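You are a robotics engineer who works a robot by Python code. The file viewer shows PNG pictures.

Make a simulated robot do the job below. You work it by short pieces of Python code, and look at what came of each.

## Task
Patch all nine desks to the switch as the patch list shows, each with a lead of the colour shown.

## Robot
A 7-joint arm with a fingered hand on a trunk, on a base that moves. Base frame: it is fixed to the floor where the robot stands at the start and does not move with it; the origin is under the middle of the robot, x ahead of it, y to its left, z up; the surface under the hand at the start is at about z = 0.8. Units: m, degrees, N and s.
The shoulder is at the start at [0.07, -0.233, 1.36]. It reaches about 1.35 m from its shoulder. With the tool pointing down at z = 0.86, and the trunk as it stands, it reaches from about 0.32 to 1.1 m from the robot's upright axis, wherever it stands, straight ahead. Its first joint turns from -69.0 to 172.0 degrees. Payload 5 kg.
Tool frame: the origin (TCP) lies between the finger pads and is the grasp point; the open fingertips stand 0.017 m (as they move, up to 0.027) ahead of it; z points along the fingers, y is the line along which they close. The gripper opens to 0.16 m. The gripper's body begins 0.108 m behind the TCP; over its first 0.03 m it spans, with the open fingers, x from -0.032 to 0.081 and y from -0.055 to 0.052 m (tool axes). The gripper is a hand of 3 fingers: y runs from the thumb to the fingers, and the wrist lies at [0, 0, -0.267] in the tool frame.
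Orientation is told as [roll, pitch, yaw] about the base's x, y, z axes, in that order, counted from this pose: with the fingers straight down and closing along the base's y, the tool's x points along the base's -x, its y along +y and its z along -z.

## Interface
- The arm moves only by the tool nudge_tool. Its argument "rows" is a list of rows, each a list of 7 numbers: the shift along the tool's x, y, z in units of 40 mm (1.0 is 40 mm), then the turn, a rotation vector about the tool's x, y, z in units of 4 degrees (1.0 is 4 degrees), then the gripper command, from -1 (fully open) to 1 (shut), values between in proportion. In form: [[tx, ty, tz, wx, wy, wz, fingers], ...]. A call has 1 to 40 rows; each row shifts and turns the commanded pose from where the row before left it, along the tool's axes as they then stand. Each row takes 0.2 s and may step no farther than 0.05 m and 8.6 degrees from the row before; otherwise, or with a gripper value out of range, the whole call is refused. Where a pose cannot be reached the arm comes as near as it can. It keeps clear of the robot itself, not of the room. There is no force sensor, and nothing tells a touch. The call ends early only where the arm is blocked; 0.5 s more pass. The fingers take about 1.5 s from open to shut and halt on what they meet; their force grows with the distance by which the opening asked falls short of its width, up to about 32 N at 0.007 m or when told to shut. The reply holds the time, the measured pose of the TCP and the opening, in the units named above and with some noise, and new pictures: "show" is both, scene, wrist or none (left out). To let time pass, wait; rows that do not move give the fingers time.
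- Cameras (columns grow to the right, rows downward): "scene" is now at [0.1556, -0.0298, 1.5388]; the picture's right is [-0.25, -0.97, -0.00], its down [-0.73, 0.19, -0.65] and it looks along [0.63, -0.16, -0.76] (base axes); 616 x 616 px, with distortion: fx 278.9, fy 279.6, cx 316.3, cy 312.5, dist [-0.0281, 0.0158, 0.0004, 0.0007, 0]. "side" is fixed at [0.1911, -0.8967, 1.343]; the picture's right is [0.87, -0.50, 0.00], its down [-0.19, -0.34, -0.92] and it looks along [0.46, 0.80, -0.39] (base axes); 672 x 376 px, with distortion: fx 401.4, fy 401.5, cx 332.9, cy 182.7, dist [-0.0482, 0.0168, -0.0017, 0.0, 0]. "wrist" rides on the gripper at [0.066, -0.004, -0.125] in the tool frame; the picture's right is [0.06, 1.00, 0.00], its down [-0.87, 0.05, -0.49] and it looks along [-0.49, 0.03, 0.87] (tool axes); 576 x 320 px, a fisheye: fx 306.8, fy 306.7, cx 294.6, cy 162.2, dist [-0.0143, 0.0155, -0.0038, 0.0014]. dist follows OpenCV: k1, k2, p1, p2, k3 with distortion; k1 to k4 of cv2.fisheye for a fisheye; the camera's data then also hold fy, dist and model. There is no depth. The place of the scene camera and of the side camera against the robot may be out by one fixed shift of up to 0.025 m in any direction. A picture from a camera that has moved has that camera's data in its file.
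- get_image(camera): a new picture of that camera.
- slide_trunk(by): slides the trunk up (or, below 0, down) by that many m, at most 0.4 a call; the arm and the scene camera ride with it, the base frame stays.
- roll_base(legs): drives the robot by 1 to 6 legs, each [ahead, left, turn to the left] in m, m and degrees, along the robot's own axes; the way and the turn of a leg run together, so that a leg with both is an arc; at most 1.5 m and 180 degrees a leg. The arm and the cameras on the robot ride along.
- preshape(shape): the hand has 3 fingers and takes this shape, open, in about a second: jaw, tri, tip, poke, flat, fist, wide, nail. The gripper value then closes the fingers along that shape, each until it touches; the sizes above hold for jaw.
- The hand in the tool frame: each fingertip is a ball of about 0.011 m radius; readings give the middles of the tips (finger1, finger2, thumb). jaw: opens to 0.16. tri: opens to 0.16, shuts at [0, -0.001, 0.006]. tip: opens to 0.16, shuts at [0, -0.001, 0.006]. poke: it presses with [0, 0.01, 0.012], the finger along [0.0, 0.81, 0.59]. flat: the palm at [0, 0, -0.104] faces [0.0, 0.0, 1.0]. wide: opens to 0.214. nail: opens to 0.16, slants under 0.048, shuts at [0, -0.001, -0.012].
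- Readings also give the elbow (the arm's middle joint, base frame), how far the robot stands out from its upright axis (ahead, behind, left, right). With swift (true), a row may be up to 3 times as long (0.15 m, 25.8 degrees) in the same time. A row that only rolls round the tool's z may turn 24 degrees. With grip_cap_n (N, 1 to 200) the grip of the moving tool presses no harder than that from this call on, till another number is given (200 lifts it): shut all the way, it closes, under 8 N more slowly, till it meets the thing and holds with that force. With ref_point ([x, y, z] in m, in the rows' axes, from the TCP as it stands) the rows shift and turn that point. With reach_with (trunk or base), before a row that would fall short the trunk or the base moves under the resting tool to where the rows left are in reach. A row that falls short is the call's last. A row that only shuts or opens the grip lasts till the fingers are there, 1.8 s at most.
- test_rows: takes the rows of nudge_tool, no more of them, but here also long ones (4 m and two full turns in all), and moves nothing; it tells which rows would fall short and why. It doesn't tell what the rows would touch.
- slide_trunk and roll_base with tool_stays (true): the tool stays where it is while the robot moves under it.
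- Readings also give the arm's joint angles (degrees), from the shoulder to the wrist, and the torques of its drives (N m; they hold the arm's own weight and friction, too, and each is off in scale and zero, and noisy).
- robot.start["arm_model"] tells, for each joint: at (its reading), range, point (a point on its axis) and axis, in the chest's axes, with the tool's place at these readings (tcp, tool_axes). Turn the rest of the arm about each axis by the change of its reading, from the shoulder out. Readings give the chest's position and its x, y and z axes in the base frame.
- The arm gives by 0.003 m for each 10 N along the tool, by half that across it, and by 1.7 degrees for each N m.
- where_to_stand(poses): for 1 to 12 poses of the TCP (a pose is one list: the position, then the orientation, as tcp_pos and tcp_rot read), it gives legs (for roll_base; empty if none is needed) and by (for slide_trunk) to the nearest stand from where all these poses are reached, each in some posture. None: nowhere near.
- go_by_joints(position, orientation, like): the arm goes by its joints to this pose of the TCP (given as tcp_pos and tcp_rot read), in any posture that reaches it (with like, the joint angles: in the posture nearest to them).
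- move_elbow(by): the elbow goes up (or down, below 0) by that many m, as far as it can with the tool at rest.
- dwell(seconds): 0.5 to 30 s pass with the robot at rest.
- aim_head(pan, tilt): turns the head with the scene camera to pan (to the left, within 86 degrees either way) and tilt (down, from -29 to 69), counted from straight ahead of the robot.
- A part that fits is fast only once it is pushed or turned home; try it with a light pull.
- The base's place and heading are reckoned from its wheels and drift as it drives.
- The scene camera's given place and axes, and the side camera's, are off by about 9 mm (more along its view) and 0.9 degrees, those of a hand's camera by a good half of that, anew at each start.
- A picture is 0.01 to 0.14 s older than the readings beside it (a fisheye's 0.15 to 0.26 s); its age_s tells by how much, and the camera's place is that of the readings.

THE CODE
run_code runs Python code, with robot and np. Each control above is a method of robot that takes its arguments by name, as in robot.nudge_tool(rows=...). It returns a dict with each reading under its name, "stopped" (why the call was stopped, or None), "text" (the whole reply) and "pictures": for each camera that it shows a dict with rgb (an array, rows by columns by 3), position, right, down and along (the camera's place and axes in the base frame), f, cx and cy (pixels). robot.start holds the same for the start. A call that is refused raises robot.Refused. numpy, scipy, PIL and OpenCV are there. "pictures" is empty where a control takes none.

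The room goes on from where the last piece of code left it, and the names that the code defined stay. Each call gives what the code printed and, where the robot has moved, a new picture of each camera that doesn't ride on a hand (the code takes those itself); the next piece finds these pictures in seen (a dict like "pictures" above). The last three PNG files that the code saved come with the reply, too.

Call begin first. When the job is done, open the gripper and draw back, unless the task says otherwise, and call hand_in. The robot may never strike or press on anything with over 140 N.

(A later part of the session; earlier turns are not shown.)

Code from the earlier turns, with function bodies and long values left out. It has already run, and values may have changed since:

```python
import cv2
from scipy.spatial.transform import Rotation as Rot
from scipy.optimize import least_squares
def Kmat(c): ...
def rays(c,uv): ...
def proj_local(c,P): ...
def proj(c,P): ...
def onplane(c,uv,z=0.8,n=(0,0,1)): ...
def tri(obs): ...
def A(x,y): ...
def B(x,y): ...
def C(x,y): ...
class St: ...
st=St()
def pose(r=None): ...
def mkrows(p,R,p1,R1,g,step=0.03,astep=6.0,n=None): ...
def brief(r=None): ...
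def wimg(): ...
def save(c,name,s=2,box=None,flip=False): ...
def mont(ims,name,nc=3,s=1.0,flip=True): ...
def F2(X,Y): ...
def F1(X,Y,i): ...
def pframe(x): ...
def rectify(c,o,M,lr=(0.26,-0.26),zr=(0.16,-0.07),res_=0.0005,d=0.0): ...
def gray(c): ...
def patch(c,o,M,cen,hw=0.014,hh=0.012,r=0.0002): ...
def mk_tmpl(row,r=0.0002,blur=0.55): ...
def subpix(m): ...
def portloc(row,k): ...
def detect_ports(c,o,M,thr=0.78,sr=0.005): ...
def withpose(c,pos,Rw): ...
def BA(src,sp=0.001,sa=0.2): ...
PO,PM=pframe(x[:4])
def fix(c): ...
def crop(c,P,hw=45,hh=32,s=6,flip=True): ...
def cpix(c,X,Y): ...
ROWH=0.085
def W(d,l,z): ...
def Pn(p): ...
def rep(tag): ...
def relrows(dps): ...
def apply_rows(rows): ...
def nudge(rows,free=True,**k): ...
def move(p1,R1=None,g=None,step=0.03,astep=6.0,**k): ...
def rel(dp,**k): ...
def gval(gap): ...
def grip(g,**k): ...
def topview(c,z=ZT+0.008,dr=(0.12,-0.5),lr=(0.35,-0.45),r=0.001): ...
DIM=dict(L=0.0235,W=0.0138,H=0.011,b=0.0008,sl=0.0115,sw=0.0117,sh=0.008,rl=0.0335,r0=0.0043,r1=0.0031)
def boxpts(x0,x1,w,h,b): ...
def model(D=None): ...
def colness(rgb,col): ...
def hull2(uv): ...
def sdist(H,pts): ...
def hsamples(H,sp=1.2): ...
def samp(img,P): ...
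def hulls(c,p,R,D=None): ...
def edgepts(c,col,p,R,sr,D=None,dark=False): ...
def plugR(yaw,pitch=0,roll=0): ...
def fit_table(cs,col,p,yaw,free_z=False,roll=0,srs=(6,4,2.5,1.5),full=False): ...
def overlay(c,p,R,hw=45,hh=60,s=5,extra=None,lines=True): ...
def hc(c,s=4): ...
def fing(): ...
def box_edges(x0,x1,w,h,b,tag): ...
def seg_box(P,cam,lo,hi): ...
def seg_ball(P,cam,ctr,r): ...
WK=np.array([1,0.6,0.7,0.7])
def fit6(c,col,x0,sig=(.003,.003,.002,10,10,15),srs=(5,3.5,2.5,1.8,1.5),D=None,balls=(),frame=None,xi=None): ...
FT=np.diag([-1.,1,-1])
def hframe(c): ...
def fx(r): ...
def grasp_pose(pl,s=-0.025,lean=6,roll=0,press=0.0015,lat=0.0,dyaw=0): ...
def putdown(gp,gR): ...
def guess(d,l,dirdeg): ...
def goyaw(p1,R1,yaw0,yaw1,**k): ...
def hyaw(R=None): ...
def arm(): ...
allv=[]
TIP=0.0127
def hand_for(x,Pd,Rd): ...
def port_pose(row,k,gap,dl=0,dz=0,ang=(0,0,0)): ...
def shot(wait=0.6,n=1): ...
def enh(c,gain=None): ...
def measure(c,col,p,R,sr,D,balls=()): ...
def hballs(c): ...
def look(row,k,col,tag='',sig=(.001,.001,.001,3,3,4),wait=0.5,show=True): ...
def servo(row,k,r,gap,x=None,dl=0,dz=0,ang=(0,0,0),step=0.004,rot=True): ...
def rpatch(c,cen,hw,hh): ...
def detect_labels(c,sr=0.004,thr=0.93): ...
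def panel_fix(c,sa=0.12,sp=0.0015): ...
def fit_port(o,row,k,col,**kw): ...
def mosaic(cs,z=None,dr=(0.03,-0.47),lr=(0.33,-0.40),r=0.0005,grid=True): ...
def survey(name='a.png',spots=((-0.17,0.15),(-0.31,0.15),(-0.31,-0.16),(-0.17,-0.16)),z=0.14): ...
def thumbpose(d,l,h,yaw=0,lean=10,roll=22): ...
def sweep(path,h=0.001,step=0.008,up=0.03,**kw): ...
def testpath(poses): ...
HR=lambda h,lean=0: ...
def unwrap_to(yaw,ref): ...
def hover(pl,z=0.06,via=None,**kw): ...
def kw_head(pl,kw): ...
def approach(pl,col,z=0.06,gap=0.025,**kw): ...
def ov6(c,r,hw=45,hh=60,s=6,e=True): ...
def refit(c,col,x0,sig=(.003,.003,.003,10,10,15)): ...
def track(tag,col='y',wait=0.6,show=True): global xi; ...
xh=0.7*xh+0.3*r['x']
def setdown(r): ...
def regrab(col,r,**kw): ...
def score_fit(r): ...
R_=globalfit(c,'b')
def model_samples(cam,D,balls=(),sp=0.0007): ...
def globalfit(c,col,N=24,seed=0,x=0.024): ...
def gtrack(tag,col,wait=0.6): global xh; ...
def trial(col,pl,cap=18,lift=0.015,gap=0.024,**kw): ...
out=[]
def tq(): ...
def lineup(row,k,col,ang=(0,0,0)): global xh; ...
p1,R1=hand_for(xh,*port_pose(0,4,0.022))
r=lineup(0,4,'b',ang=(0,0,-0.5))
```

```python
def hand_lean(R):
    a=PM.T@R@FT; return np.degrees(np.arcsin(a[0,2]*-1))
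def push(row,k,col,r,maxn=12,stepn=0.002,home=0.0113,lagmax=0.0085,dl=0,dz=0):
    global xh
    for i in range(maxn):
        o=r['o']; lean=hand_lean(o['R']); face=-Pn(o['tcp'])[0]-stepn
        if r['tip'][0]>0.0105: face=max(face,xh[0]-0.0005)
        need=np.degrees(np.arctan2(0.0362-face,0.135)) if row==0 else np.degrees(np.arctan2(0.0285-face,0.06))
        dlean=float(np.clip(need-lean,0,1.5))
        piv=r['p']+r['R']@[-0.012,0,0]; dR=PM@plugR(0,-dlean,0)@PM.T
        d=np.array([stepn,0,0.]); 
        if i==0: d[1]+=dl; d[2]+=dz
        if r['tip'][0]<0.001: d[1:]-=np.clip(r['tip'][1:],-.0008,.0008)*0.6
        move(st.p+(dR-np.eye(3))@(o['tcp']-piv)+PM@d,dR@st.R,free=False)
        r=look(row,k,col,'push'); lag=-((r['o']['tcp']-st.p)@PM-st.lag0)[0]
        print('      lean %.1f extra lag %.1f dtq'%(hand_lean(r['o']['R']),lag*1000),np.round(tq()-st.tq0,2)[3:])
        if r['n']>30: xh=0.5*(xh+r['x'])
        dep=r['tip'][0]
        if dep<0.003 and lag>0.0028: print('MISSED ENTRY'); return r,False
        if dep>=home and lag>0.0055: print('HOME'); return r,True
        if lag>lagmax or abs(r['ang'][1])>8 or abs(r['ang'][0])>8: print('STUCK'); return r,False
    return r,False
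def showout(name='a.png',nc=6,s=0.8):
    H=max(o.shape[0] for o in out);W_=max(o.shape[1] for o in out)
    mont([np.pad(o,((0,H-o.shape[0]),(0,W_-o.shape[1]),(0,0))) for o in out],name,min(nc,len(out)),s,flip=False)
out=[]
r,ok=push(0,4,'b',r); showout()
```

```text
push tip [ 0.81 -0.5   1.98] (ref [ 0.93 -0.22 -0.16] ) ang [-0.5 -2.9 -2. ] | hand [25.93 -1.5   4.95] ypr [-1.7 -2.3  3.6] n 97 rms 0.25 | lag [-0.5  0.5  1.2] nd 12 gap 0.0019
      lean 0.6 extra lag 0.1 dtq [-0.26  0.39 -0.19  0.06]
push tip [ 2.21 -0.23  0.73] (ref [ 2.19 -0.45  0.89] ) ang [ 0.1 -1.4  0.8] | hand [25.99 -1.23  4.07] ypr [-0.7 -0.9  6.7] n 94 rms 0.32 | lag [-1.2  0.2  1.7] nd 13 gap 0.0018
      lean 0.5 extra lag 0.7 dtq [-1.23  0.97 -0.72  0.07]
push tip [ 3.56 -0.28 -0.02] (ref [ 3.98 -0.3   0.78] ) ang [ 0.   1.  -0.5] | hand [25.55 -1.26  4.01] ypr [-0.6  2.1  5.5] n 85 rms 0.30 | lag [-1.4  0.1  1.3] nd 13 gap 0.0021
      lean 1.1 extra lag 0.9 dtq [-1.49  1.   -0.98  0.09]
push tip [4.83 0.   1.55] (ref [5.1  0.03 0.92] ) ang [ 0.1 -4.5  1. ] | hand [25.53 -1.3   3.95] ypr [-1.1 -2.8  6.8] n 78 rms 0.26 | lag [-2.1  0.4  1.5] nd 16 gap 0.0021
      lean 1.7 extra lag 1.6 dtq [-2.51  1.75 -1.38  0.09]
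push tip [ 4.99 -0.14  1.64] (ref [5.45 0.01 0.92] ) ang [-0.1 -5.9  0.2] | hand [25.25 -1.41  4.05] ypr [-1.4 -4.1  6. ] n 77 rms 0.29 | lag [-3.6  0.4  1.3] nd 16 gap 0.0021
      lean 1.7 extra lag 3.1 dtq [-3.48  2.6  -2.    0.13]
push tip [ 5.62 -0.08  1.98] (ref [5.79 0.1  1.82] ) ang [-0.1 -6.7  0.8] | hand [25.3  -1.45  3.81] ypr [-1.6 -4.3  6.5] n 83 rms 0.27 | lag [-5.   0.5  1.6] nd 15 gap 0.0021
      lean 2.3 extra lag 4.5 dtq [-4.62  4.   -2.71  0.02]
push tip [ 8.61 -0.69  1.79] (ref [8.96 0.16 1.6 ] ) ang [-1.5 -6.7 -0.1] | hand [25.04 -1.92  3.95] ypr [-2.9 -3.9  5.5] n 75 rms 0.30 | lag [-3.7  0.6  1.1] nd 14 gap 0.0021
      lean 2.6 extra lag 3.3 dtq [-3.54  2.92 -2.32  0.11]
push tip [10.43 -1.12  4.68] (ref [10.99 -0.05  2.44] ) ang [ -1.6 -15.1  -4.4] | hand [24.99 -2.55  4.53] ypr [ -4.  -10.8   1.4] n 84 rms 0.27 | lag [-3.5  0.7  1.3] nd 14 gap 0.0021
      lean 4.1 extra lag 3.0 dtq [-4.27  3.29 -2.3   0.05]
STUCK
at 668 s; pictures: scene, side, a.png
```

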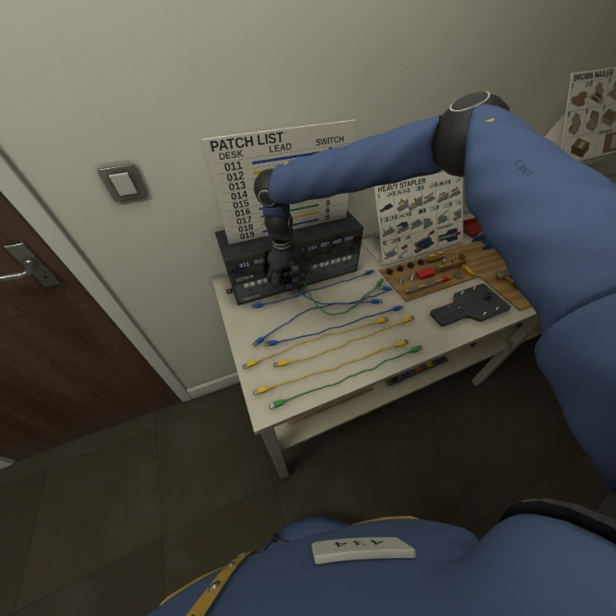

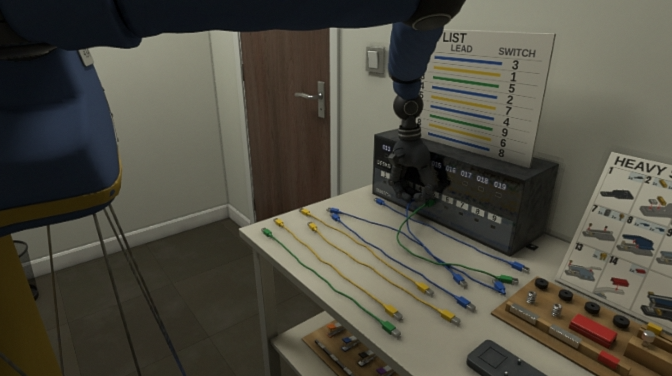

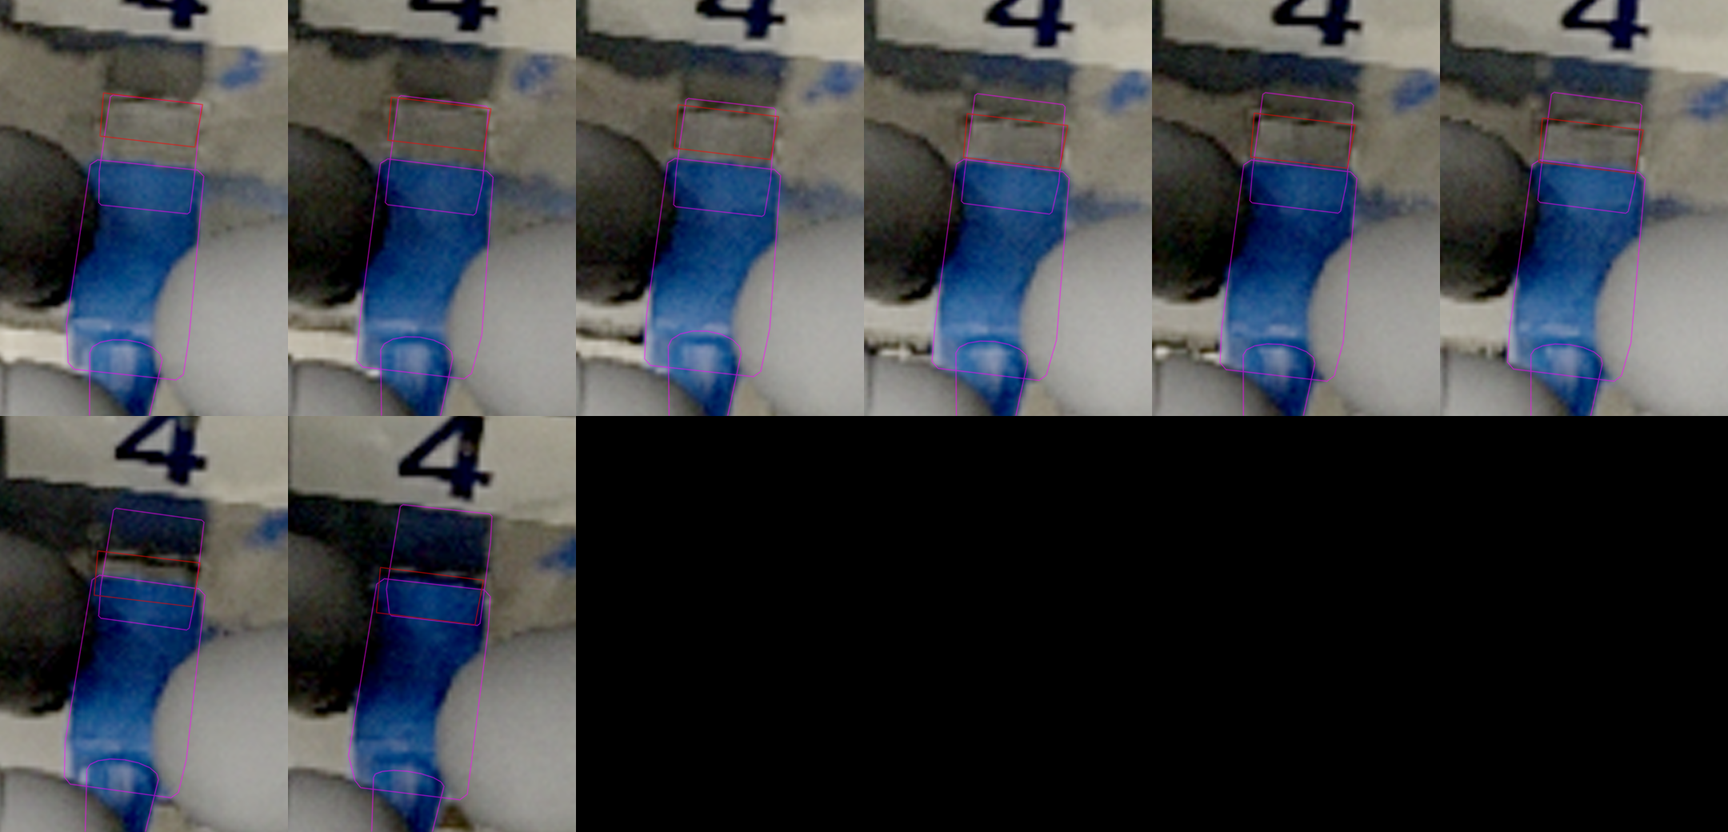

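```python
_look=look
def look_in(row,k,col,dep,tag='in',wait=0.5):
    c=shot(wait); allv.append(c); o=panel_fix(c)
    if o is None: print('  (no panel fix)'); o=c; o['nd']=0
    F=o['R']@FT; tip0=Pn(o['tcp']+F@(xh[:3]+plugR(*xh[3:])@[TIP,0,0]))-portloc(row,k)
    d0=tip0[0] if dep is None else dep
    q=fit6(o,col,[d0-TIP,0,0,0,0,0],sig=(.003,.0005,.0003,2,1.5,2),frame=(PO+PM@portloc(row,k),PM),balls=hballs(o),D=dict(DIM,sl=-0.0015),srs=(3.5,2.5,1.8,1.5))
    if q is None: q=dict(x=np.array([d0-TIP,0,0,0,0,0]),n=0,rms=0,q=[],K=[]); q['p']=PO+PM@(portloc(row,k)+q['x'][:3]); q['R']=PM
    tip=q['x'][:3]+plugR(*q['x'][3:])@[TIP,0,0]; ang=q['x'][3:].copy()
    xx=np.r_[F.T@(q['p']-o['tcp']),Rot.from_matrix(F.T@q['R']).as_euler('xyz',degrees=True)[::-1]]
    print(tag,'depth %.1f (by hand %.1f)'%(tip[0]*1000,tip0[0]*1000),'ang',np.round(ang,1),'| hand',np.round(xx*[1e3,1e3,1e3,1,1,1],1),'n',q['n'],'| lag',np.round((o['tcp']-st.p)@PM*1000,1),'nd',o['nd'],'gap',st.r['finger_gap'])
    q.update(tip=tip,tip0=tip0,ang=ang,o=o,x=xx)
    d=dict(o); d['rgb']=enh(o); pc=q['p']+q['R']@[0.003,0,0]; im=np.ascontiguousarray(overlay(d,pc,q['R'],36,52,5,lines=False)[::-1,::-1]); u,v=proj(o,pc+q['R']@[-0.011,0,0])[0]; im2=im.copy()
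    for H in hulls(o,q['p'],q['R'])[:2]: cv2.polylines(im2,[np.round((H-[u-36,v-52])*5*16).astype(np.int32)],True,(255,0,255),1,cv2.LINE_AA,4)
    out.append(cv2.addWeighted(im,0.5,im2,0.5,0)[::-1,::-1])
    return q
def push(row,k,col,r,maxn=13,stepn=0.002,home=0.0113,lagmax=0.009):
    global xh
    for i in range(maxn):
        o=r['o']; lean=hand_lean(o['R']); face=-Pn(o['tcp'])[0]-stepn
        if r['tip'][0]>0.0105: face=max(face,xh[0]-0.0005)
        need=np.degrees(np.arctan2(0.0362-face,0.135)) if row==0 else np.degrees(np.arctan2(0.0285-face,0.06))
        dlean=float(np.clip(need-lean,0,1.5))
        piv=r['p']+r['R']@[-0.012,0,0]; dR=PM@plugR(0,-dlean,0)@PM.T
        d=np.array([stepn,0,0.])
        if r['tip'][0]<0.0: d[1:]-=np.clip(0.5*(r['tip']+r['tip0'])[1:],-.0008,.0008)*0.6
        move(st.p+(dR-np.eye(3))@(o['tcp']-piv)+PM@d,dR@st.R,free=False)
        inside=r['tip0'][0]>0.002
        r=look_in(row,k,col,None) if inside else look(row,k,col,'enter'); lag=-((r['o']['tcp']-st.p)@PM-st.lag0)[0]
        print('      lean %.1f extra lag %.1f dtq'%(hand_lean(r['o']['R']),lag*1000),np.round(tq()-st.tq0,2)[3:])
        if inside and r['n']>30: xh=0.5*(xh+r['x'])
        dep=r['tip'][0] if inside else r['tip0'][0]
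        if dep<0.003 and lag>0.0028: print('MISSED ENTRY'); return r,False
        if dep>=home and lag>0.006: print('HOME'); return r,True
        if lag>lagmax or abs(r['x'][0]-xh[0])>0.003: print('STUCK'); return r,False
    return r,False
xh=np.array([0.0252,-0.0013,0.0038,-1,3,5.5]); out=[]
r=look_in(0,4,'b',None)
r,ok=push(0,4,'b',r); showout()
```

```text
in depth 10.9 (by hand 11.2) ang [ 0.3 -1.4 -0.2] | hand [24.9 -1.5  3.2 -0.7  2.6  5.6] n 58 | lag [-3.4  0.6  1.3] nd 14 gap 0.0021
in depth 11.0 (by hand 11.2) ang [ 0.5 -2.1  0.1] | hand [24.9 -1.4  2.9 -0.4  2.6  5.7] n 57 | lag [-5.4  0.5  1.5] nd 14 gap 0.0021
      lean 4.7 extra lag 4.9 dtq [-5.04  3.89 -2.9   0.05]
in depth 11.1 (by hand 11.2) ang [ 0.8 -3.1 -0.2] | hand [25.  -1.4  3.  -0.4  1.6  5.7] n 59 | lag [-7.3  0.4  1.4] nd 14 gap 0.0021
      lean 4.8 extra lag 6.8 dtq [-7.52  5.49 -4.16  0.08]
in depth 11.0 (by hand 11.3) ang [ 0.7 -1.2 -0.1] | hand [24.7 -1.5  3.2 -0.3  3.4  5.8] n 59 | lag [-9.2  0.5  1.3] nd 14 gap 0.0023
      lean 4.7 extra lag 8.7 dtq [-9.11  7.38 -5.38  0.05]
in depth 11.1 (by hand 11.3) ang [ 0.4 -1.9 -0.2] | hand [24.7 -1.6  3.3 -0.6  3.4  5.8] n 59 | lag [-11.    0.6   1. ] nd 14 gap 0.0025
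      lean 5.3 extra lag 10.5 dtq [-11.2    8.85  -6.27  -0.01]
STUCK
at 673 s; pictures: scene, side, a.png
```

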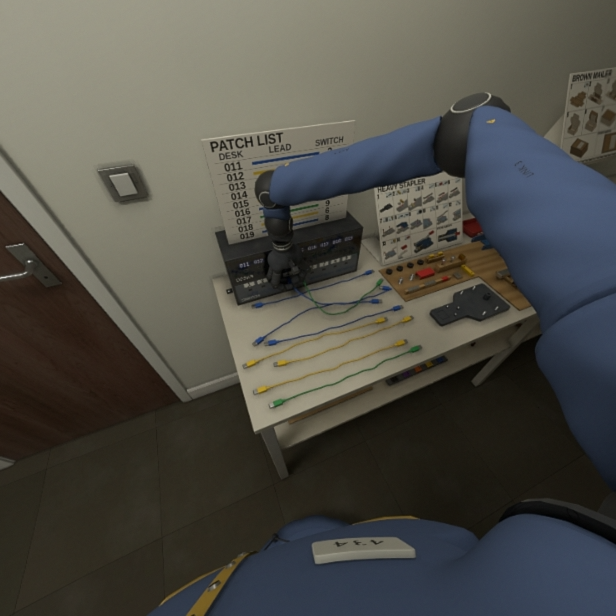

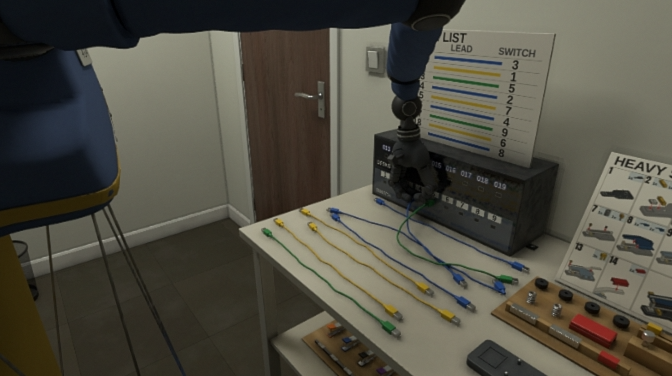

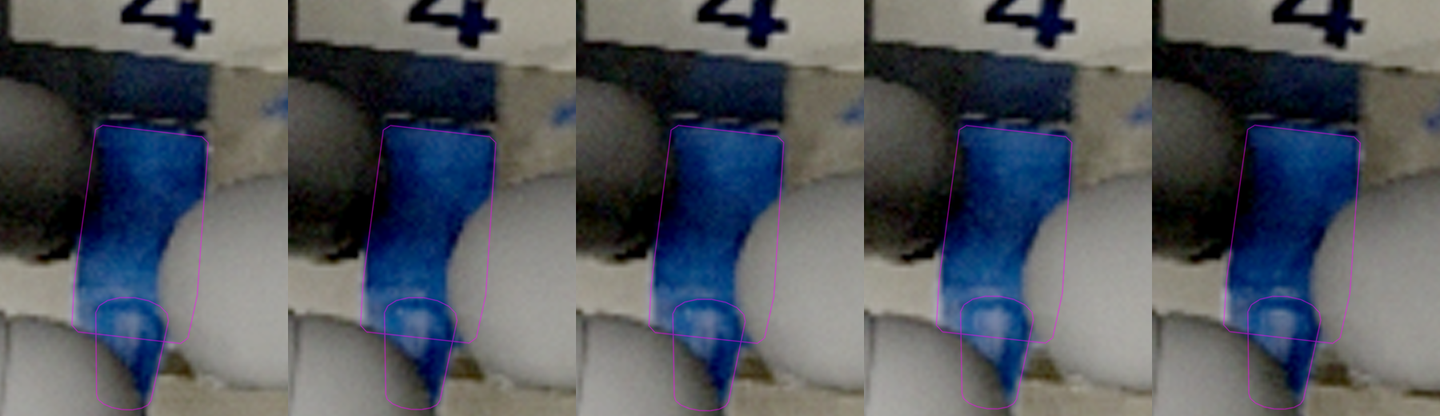

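```python
def finish(row,k,col,r,pull=True,opengap=0.022):
    lag=-((r['o']['tcp']-st.p)@PM-st.lag0)[0]
    rel((-lag,0,0),free=False,step=0.003)
    if pull:
        rel((-0.002,0,0),free=False); q=look_in(row,k,col,None,'pull'); print('      dtq',np.round(tq()-st.tq0,2)[3:])
        rel((0.007,0,0),free=False,step=0.003); robot.dwell(seconds=0.5); rel((-0.005,0,0),free=False,step=0.003)
    grip(gval(opengap),free=False); q=look_in(row,k,col,0.012,'open')
    rel((-0.003,0,0.022),step=0.006); rel((-0.02,0,0.02),step=0.012)
def inspect(row,ks,cols,l=None,h=0,lean=5,d=-0.05,z=0.04,gap=0.046):
    l=np.mean([portloc(row,k)[1] for k in ks]) if l is None else l
    move(W(d,l,row*ROWH+z),HR(h,lean),g=gval(gap)); st.head=h; c=shot(); o=panel_fix(c)
    for k,col in zip(ks,cols):
        q=fit_port(o,row,k,col); print('port',row,k,'boot face',fx(q)); out.append(ov6(o,q,36,52,5))
    return o
out=[]
finish(0,4,'b',r)
o=inspect(0,[4,5],'bg',gap=0.12,lean=0,d=-0.045,z=0.035); save(enh(o),'b.png',2,flip=True)
showout()
```

```text
pull depth 11.6 (by hand 10.0) ang [ 0.3 -3.6  0.3] | hand [26.2 -1.5  1.2 -0.7  2.1  6.2] n 54 | lag [0.3 0.7 2.8] nd 16 gap 0.0021
      dtq [1.02 0.24 0.01 0.01]
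open depth 10.8 (by hand 11.4) ang [-0.1  0.3 -0. ] | hand [24.3 -2.3  3.7 -0.8  6.2  5.7] n 120 | lag [-0.3  1.3  1.3] nd 11 gap 0.0227
port 0 4 boot face [-1.1  -0.01  0.15] ypr [ 0.7 -1.7  1.4] n 117 rms 0.19
port 0 5 boot face [-3.94  0.26  4.32] ypr [-1.   5.2 -2. ] n 123 rms 0.18
at 682 s; pictures: scene, side, b.png, a.png
```

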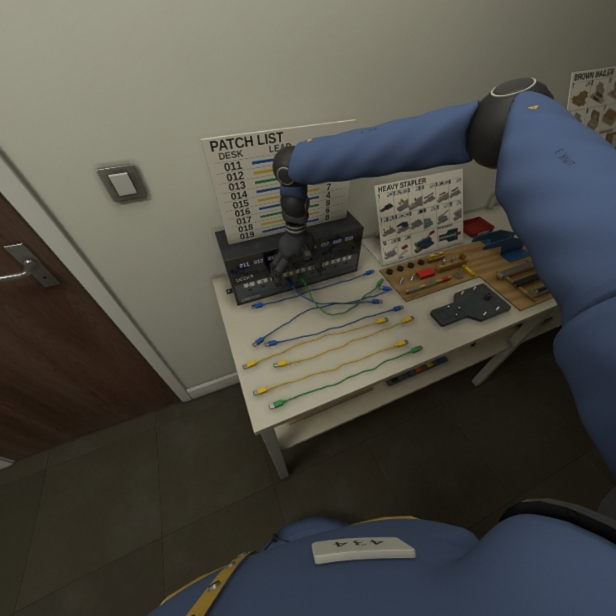

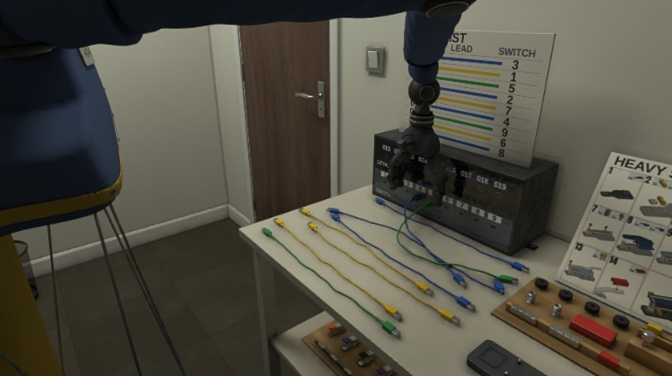

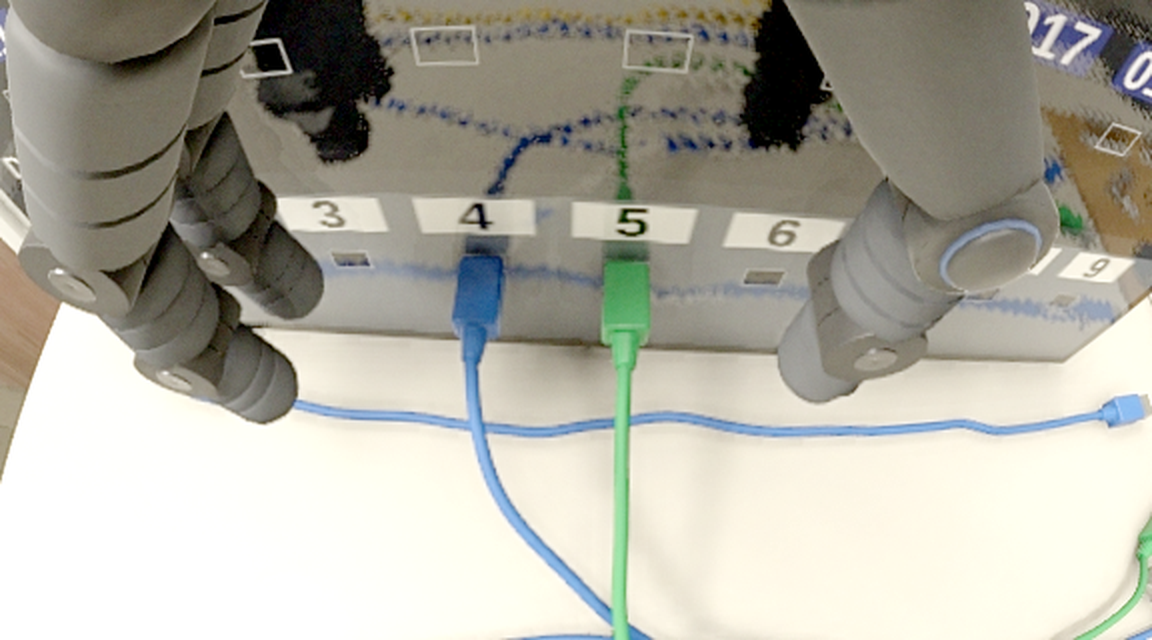

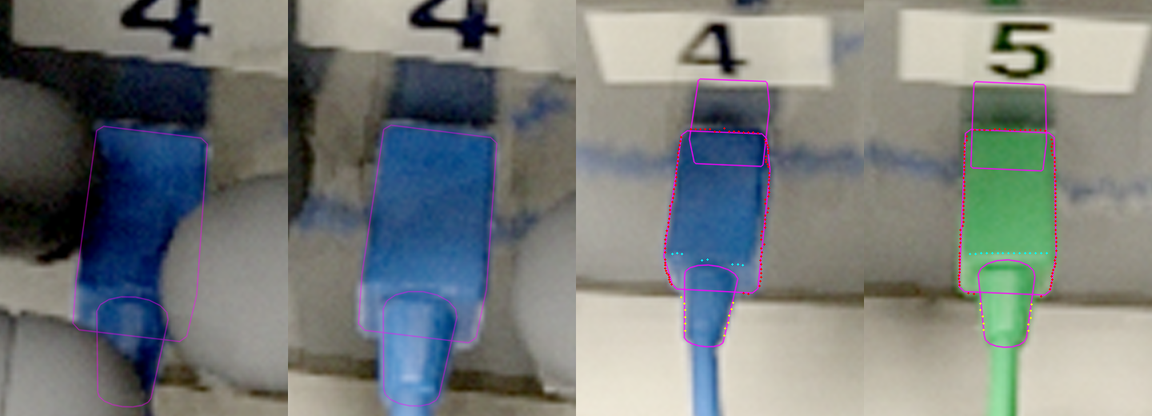

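```python
def fit6(c,col,x0,sig=(.003,.003,.002,10,10,15),srs=(5,3.5,2.5,1.8,1.5),D=None,balls=(),frame=None,xi=None):
    D=D or DIM; o,F=frame or (np.zeros(3),np.eye(3)); x0=np.array(x0,float); x=x0.copy() if xi is None else np.array(xi,float); sig=np.array(sig,float)
    pr=lambda x:(o+F@x[:3],F@plugR(*x[3:]))
    for sr in srs:
        m=measure(c,col,*pr(x),sr,D,balls)
        if m is None or len(m[0])<12: return None
        P,q,n,K=m
        def raw(x):
            p,R=pr(x); return ((proj(c,p+P@R.T)-q)*n).sum(1)
        def f(x):
            z=raw(x)/0.3*WK[K]/1.2
            rho=np.log1p(z*z) if sr<3 else 2*(np.sqrt(1+z*z)-1)
            return np.r_[1.2*np.sign(z)*np.sqrt(rho),2.5*(x-x0)/sig]
        s=least_squares(f,x,x_scale=[1e-3,1e-3,1e-3,2,2,2],max_nfev=15); x=s.x
    p,R=pr(x); r=raw(x)
    return dict(x=x,p=p,R=R,yaw=x[3],n=len(P),rms=np.sqrt(np.median(r**2)),q=q,K=K,res=r,P=P,nrm=n)
def fit_port(o,row,k,col,d0=-0.001,**kw):
    return fit6(o,col,[d0,0,0,0,-1,0],sig=(.003,.0003,.00015,2,1.2,2),frame=(PO+PM@portloc(row,k),PM),balls=hballs(o),D=dict(DIM,sl=-0.0015),srs=(3.5,2.5,1.8,1.5),**kw)
out=[]
for k,col in((4,'b'),(5,'g')): print(k,fx(fit_port(o,0,k,col)))
move(W(-0.085,0.0,0.04),HR(0,5),g=gval(0.046))
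o=inspect(0,[4,5],'bg',l=0.03,h=55,lean=15,d=-0.08,z=0.02,gap=0.046); save(enh(o),'b.png',2,flip=True)
showout(s=1.2)
```

```text
4 [-1.06 -0.01  0.01] ypr [ 0.7 -1.2  1.1] n 116 rms 0.21
5 [-0.54 -0.13  0.02] ypr [-0.2 -1.   0.4] n 124 rms 0.22
port 0 4 boot face [-0.63 -0.17 -0.04] ypr [ 0.4 -2.  -0.6] n 90 rms 0.20
port 0 5 boot face [-1.05 -0.11 -0.01] ypr [ 0.6 -0.5 -0.7] n 55 rms 0.43
at 686 s; pictures: scene, side, b.png, a.png
```

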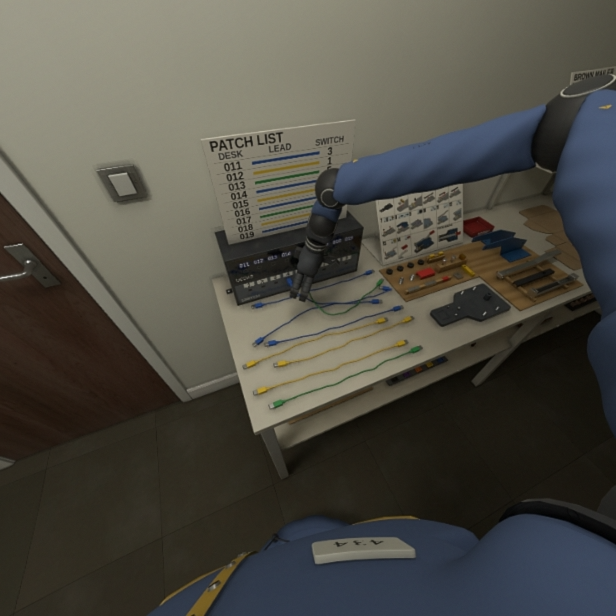

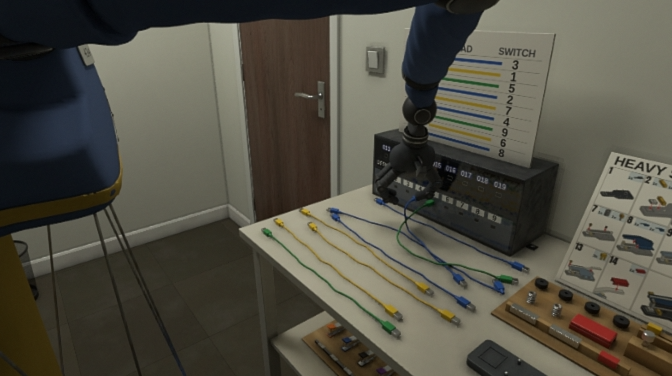

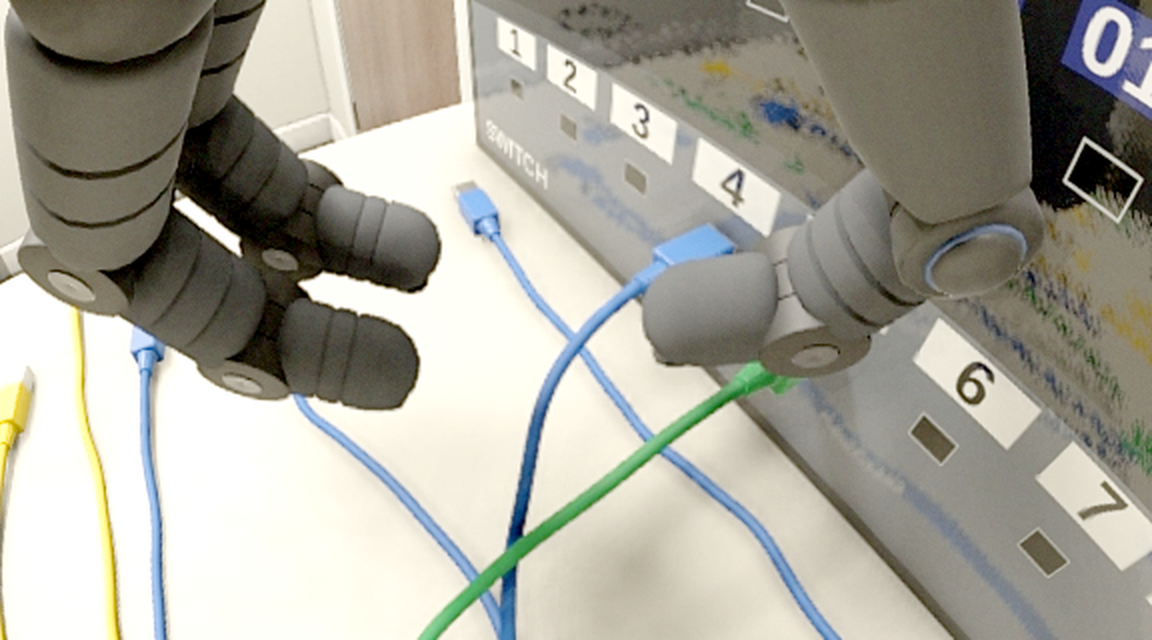

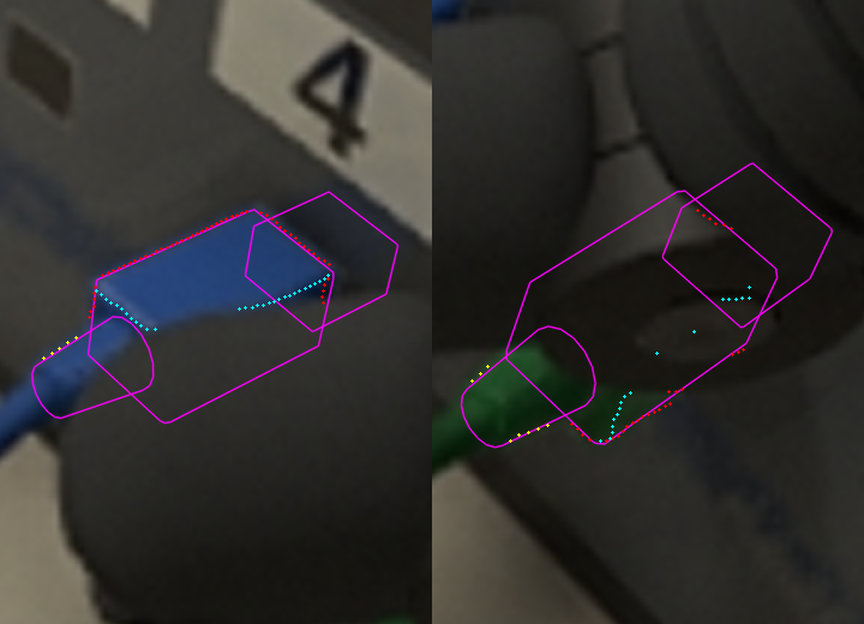

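```python
move(W(-0.12,0.03,0.07),HR(20,5)); st.head=20
survey(); st.head=0
```

```text
at 701 s; pictures: scene, side, a.png
```

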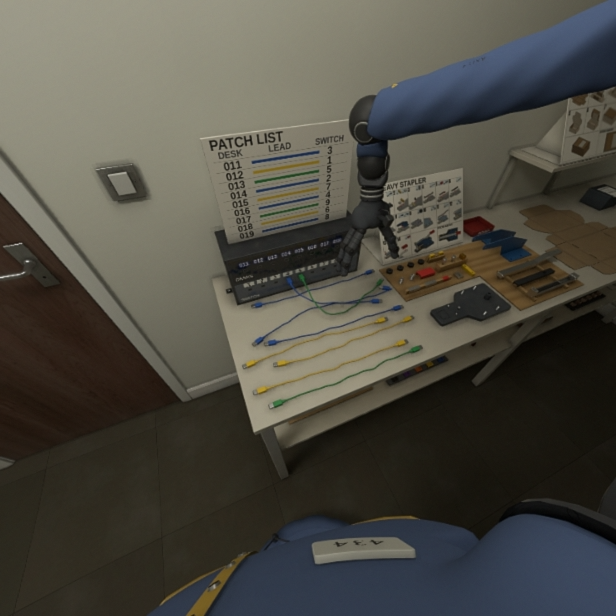

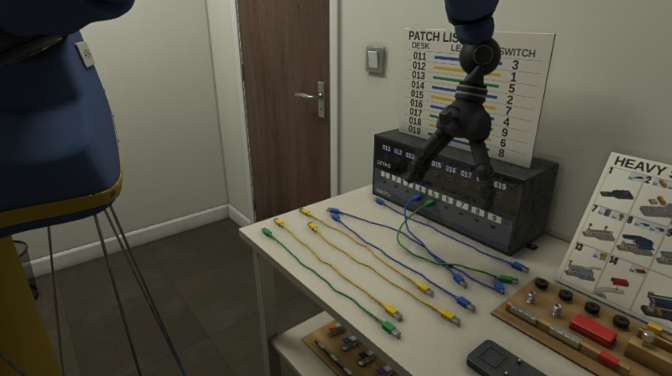

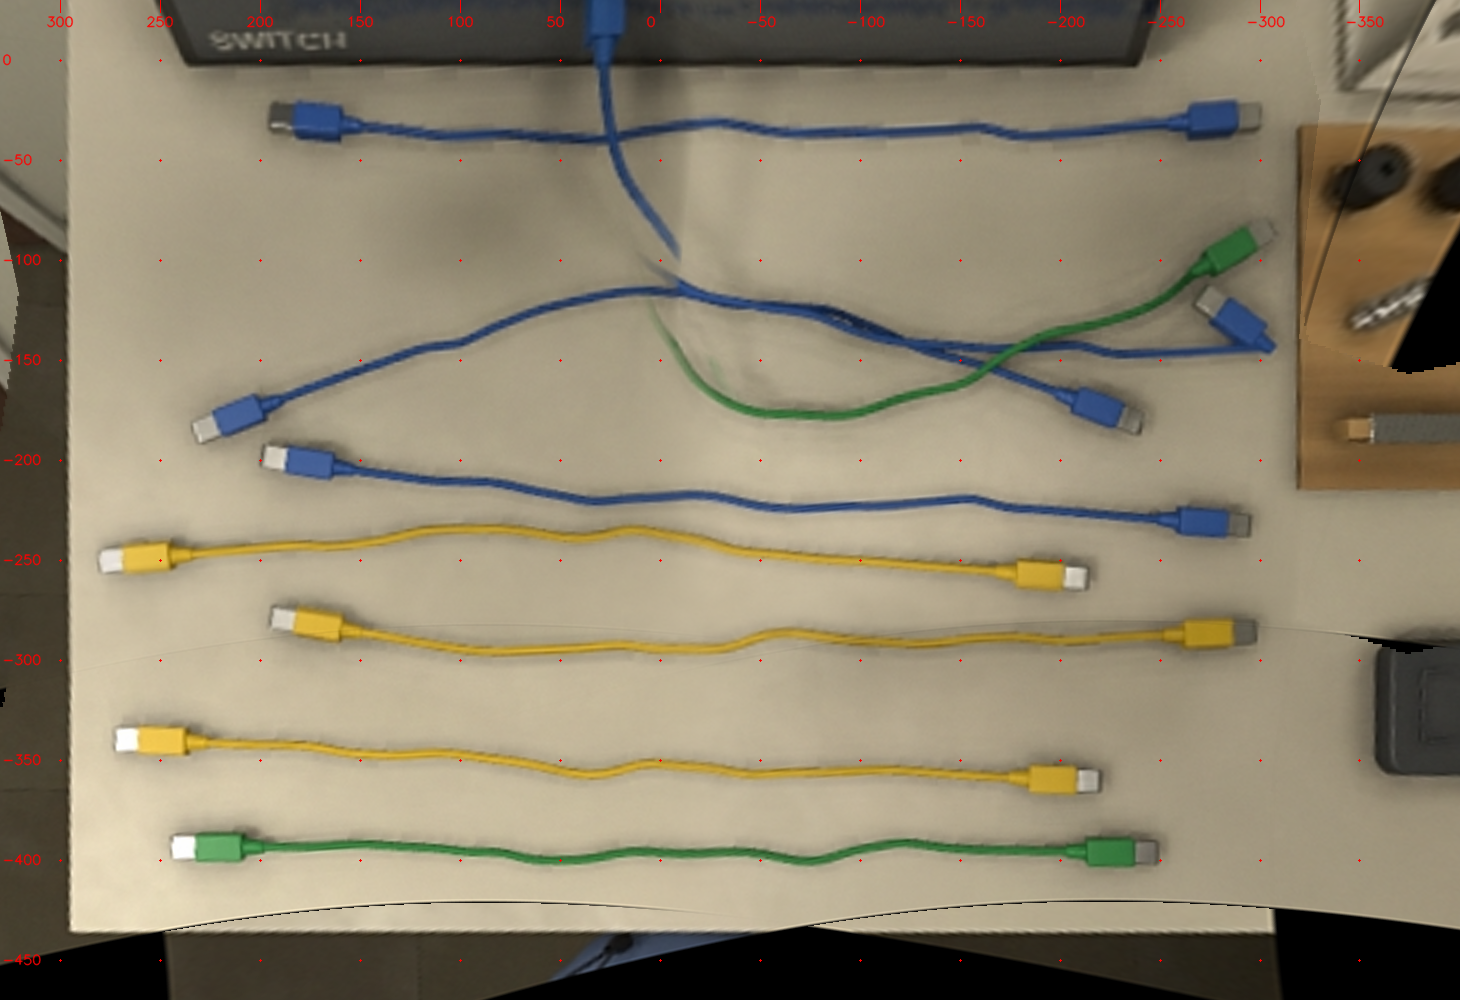

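```python
def shape(s,gap):
    st.r=robot.preshape(shape=s); grip(gval(gap))
grip(gval(0.10)); print(st.r['fingertips'])
move(*thumbpose(-0.2,0.22,0.10),step=0.04)
sweep([(-0.203,0.223),(-0.185,0.214),(-0.140,0.214)])
c=shot(); move(W(-0.15,0.2,0.03),HR(0,0),g=gval(0.03)); st.head=0
POS=dict(s=-0.026,lean=2,roll=-11,press=-0.001)
pl=approach(guess(-0.122,0.218,97),'b',**POS); save(st.c,'b.png',2,flip=True); print(st.r['fingertips'])
```

```text
[[0.0145, 0.0565, 0.0061], [-0.0147, 0.0578, 0.0061], [0.0003, -0.0601, 0.0048]]
found [-0.1215  0.2331 -0.054 ] 91.9 98 0.23
[[0.0155, 0.0226, -0.0122], [-0.0148, 0.0222, -0.012], [-0.0001, -0.0246, -0.013]]
at 720 s; pictures: scene, side, b.png
```

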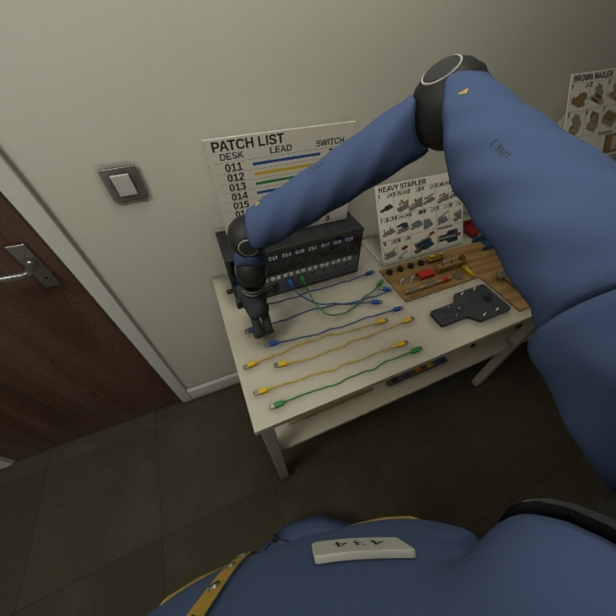

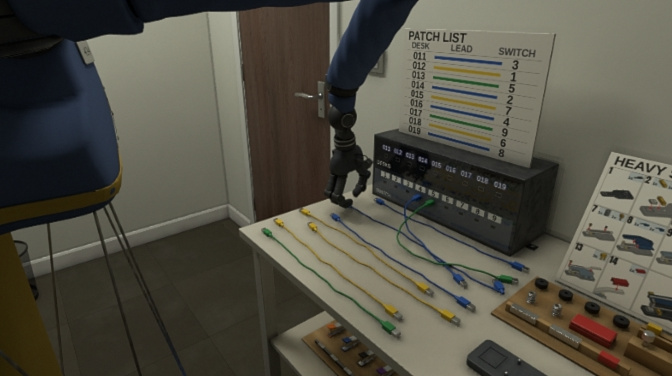

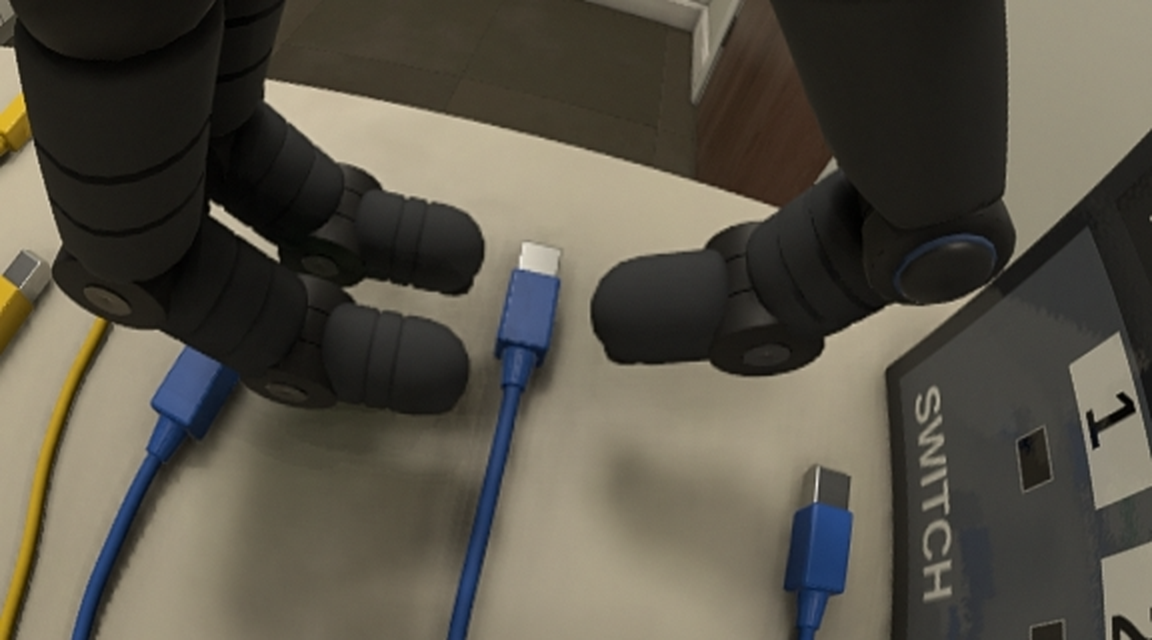

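```python
def thumb_clear(x):
    # height of the thumb knuckle's underside over a neighbour's top, plug level in its port
    q=plugR(*x[3:]).T@(np.array([0,-0.040,0.022])-x[:3]); return (q[2]-0.0123-0.0056)*1000
def finger_clear(x):
    return min((plugR(*x[3:]).T@(np.array([xx,yy,0.0205])-x[:3]))[2]-0.0108-t for xx,yy,t in ((0.015,0.038,0.0056),(-0.015,0.032,0.002)))*1000
out=[]
pl,gp,gR,r=trial('b',pl,**POS); print('clear thumb %.1f fingers %.1f'%(thumb_clear(xh),finger_clear(xh))); showout(s=1.2)
```

```text
[-0.1 -0.1  1.7] 0.0241 [[15.5, 22.0, -11.8], [-15.2, 21.7, -12.0], [-0.1, -24.6, -13.0]]
open [25.43 -0.59  2.33] ypr [-0.2  2.1 10.1] n 158 rms 0.20
firm 81 [25.1  -1.22  4.12] ypr [-0.7  2.3  2.4] n 103 rms 0.20 spread 3 [0.6 0.  0.8 0.2 0.5 0.5] gap 0.0038 [  8.3  14.4 -16.7]
clear thumb 0.6 fingers -2.1
at 728 s; pictures: scene, side, a.png
```

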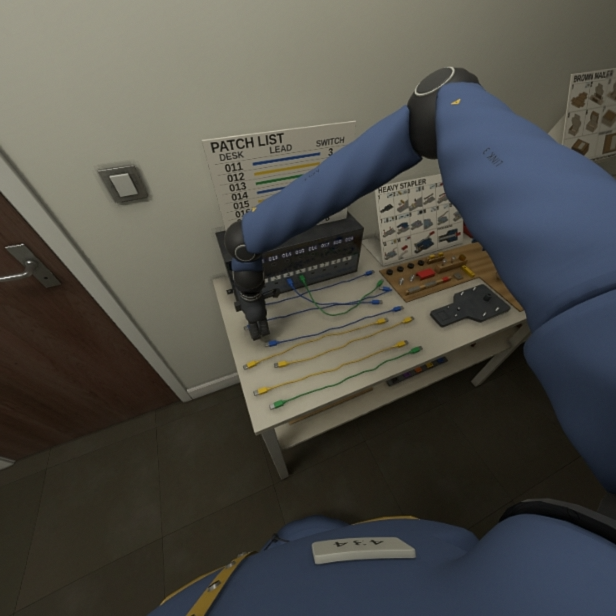

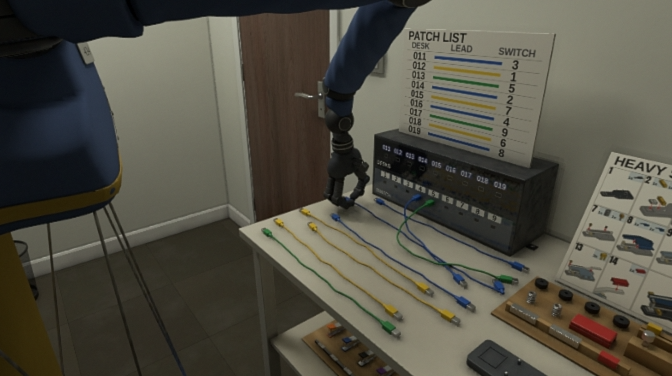

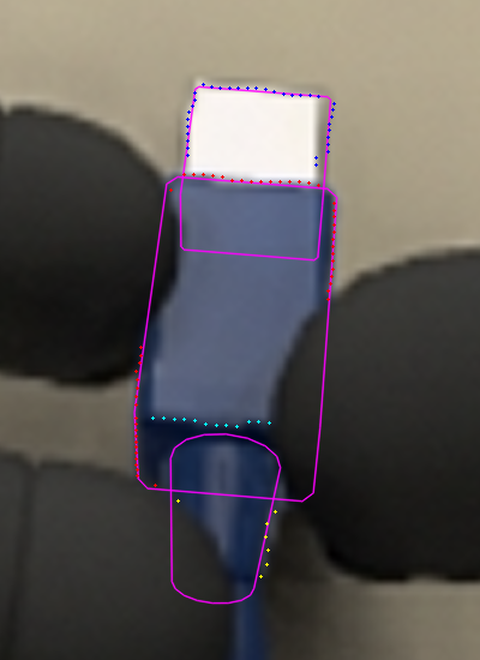

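```python
def deliver(row,k,col,vias,ang=(0,0,0),lift=0.045):
    if lift: move(st.p+[0,0,lift],step=0.012)
    for d,l,z,h in vias: move(W(d,l,z),HR(h,4),step=0.015,astep=5)
    p1,R1=hand_for(xh,*port_pose(row,k,0.06,dz=0.012)); move(p1,R1,step=0.015,astep=5); st.head=0
    c,r=gtrack('carried',col); print('   clear thumb %.1f fingers %.1f'%(thumb_clear(xh),finger_clear(xh)))
    p1,R1=hand_for(xh,*port_pose(row,k,0.022,dz=0.002,ang=ang)); move(p1,R1,step=0.01,astep=4)
    return lineup(row,k,col,ang=ang)
out=[]
r=deliver(0,3,'b',[(-0.14,0.19,0.0,60),(-0.13,0.14,0.01,25)],ang=(0,0,-1.5))
save(enh(r['o']),'b.png',2,flip=True)
d_=tq()-st.tq0
if abs(d_[5])<0.5 and np.abs(r['tip'][1:]).max()<0.0012:
    r,ok=push(0,3,'b',r,home=0.0107)
showout()
```

```text
carried 78 [25.56 -1.07  4.27] ypr [-0.6 -2.   3.8] n 99 rms 0.21 spread 4 [0.8 0.1 1.  0.3 0.9 1.7] gap 0.0037 [  8.3  14.4 -16.7]
   clear thumb 3.3 fingers -2.5
far tip [-24.45   0.59   3.52] (ref [-24.2    0.7    3.74] ) ang [-0.2  1.3 -2. ] | hand [25.3  -1.14  4.38] ypr [-0.7 -0.4  3.2] n 98 rms 0.20 | lag [-1.9  0.7  1.4] nd 24 gap 0.0037
9 tip [-8.43 -1.41  0.36] (ref [-8.19 -1.48  0.45] ) ang [ 0.1  1.2 -2.1] | hand [25.17 -1.07  4.45] ypr [-0.4 -0.1  3.3] n 101 rms 0.18 | lag [-1.1 -0.8  2. ] nd 17 gap 0.0037
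4 tip [-3.96  0.33 -0.18] (ref [-3.85  0.31 -0.12] ) ang [ 0.   0.6 -1.5] | hand [25.18 -1.09  4.45] ypr [-0.5 -0.1  3.1] n 97 rms 0.19 | lag [-0.9 -0.5  2. ] nd 13 gap 0.0037
1 tip [-1.02  0.62  0.11] (ref [-0.98  0.54  0.01] ) ang [ 0.2  0.2 -1.2] | hand [25.21 -1.04  4.52] ypr [-0.4 -0.4  3.3] n 93 rms 0.16 | lag [-0.9  0.   2. ] nd 11 gap 0.0037
    dtq [ 0.16 -1.34 -0.26 -0.37  0.06  0.02  0.  ]
enter tip [ 0.58 -0.26  1.04] (ref [ 0.51 -0.17  0.67] ) ang [-0.1 -0.7 -2.2] | hand [25.32 -1.16  4.7 ] ypr [-0.7 -0.8  2.5] n 94 rms 0.24 | lag [-1.4 -0.4  2.4] nd 11 gap 0.0037
      lean -0.2 extra lag 0.5 dtq [-0.03  0.02  0.07  0.02]
enter tip [ 2.01 -0.15  1.01] (ref [ 1.91 -0.26  0.52] ) ang [ 0.3 -1.6 -2.4] | hand [25.36 -1.04  4.73] ypr [-0.5 -1.2  2.4] n 96 rms 0.21 | lag [-2.  -0.5  2. ] nd 12 gap 0.0037
      lean 0.3 extra lag 1.1 dtq [-1.03  0.55 -0.47  0.03]
enter tip [ 3.91 -0.51  1.4 ] (ref [3.94 0.28 0.57] ) ang [-1.2 -2.6 -1.9] | hand [25.25 -1.64  4.92] ypr [-1.9 -1.6  2.9] n 83 rms 0.26 | lag [-2.   0.1  1.8] nd 13 gap 0.0037
      lean 1.0 extra lag 1.0 dtq [-0.88  0.77 -0.26 -0.05]
in depth 5.6 (by hand 5.3) ang [-0.1 -1.5 -0.7] | hand [25.5 -1.1  4.  -0.6  0.1  3.8] n 70 | lag [-2.6  0.3  2. ] nd 14 gap 0.0037
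      lean 1.6 extra lag 1.7 dtq [-1.39  0.88 -0.61 -0.02]
in depth 6.2 (by hand 6.5) ang [-0.6  0.5 -0.1] | hand [25.1 -1.4  4.1 -0.9  3.1  4.6] n 64 | lag [-3.6  0.4  1.6] nd 14 gap 0.003
      lean 2.5 extra lag 2.6 dtq [-2.15  1.74 -1.2   0.01]
in depth 6.3 (by hand 7.1) ang [0.6 0.2 0.1] | hand [24.5 -1.2  3.6  0.2  3.2  5. ] n 63 | lag [-4.8  0.2  1.9] nd 10 gap 0.003
      lean 3.1 extra lag 3.9 dtq [-3.58  2.23 -1.88  0.03]
in depth 7.0 (by hand 7.4) ang [ 0.3 -0.1 -0.2] | hand [24.5 -1.4  3.8 -0.1  2.9  4.8] n 62 | lag [-6.2  0.2  1.9] nd 14 gap 0.0033
      lean 3.0 extra lag 5.2 dtq [-4.67  3.08 -2.49 -0.03]
in depth 10.9 (by hand 10.5) ang [ 1.6 -0.1  0.6] | hand [25.  -1.   3.   1.2  3.4  5.3] n 41 | lag [-4.9  0.1  2.3] nd 14 gap 0.0045
      lean 3.6 extra lag 3.9 dtq [-3.94  2.86 -2.3  -0.08]
in depth 11.1 (by hand 11.3) ang [ 1.6 -0.   0.2] | hand [24.6 -1.1  2.9  1.2  4.6  4.9] n 45 | lag [-6.3  0.3  2.4] nd 13 gap 0.0038
      lean 4.7 extra lag 5.3 dtq [-5.71  3.95 -2.96 -0.02]
in depth 11.8 (by hand 13.1) ang [ 0.7 -0.1  0.6] | hand [23.4 -1.5  3.   0.1  5.   5.4] n 37 | lag [-6.4  0.4  2.2] nd 12 gap 0.0034
      lean 5.2 extra lag 5.5 dtq [-6.53  4.73 -3.45  0.16]
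in depth 11.6 (by hand 12.8) ang [ 1.3 -0.1  0.5] | hand [22.8 -1.5  2.8  0.4  5.1  5.3] n 39 | lag [-8.   0.3  2.4] nd 12 gap 0.0034
      lean 5.3 extra lag 7.0 dtq [-7.85  5.38 -3.92  0.3 ]
HOME
at 753 s; pictures: scene, side, b.png, a.png
```

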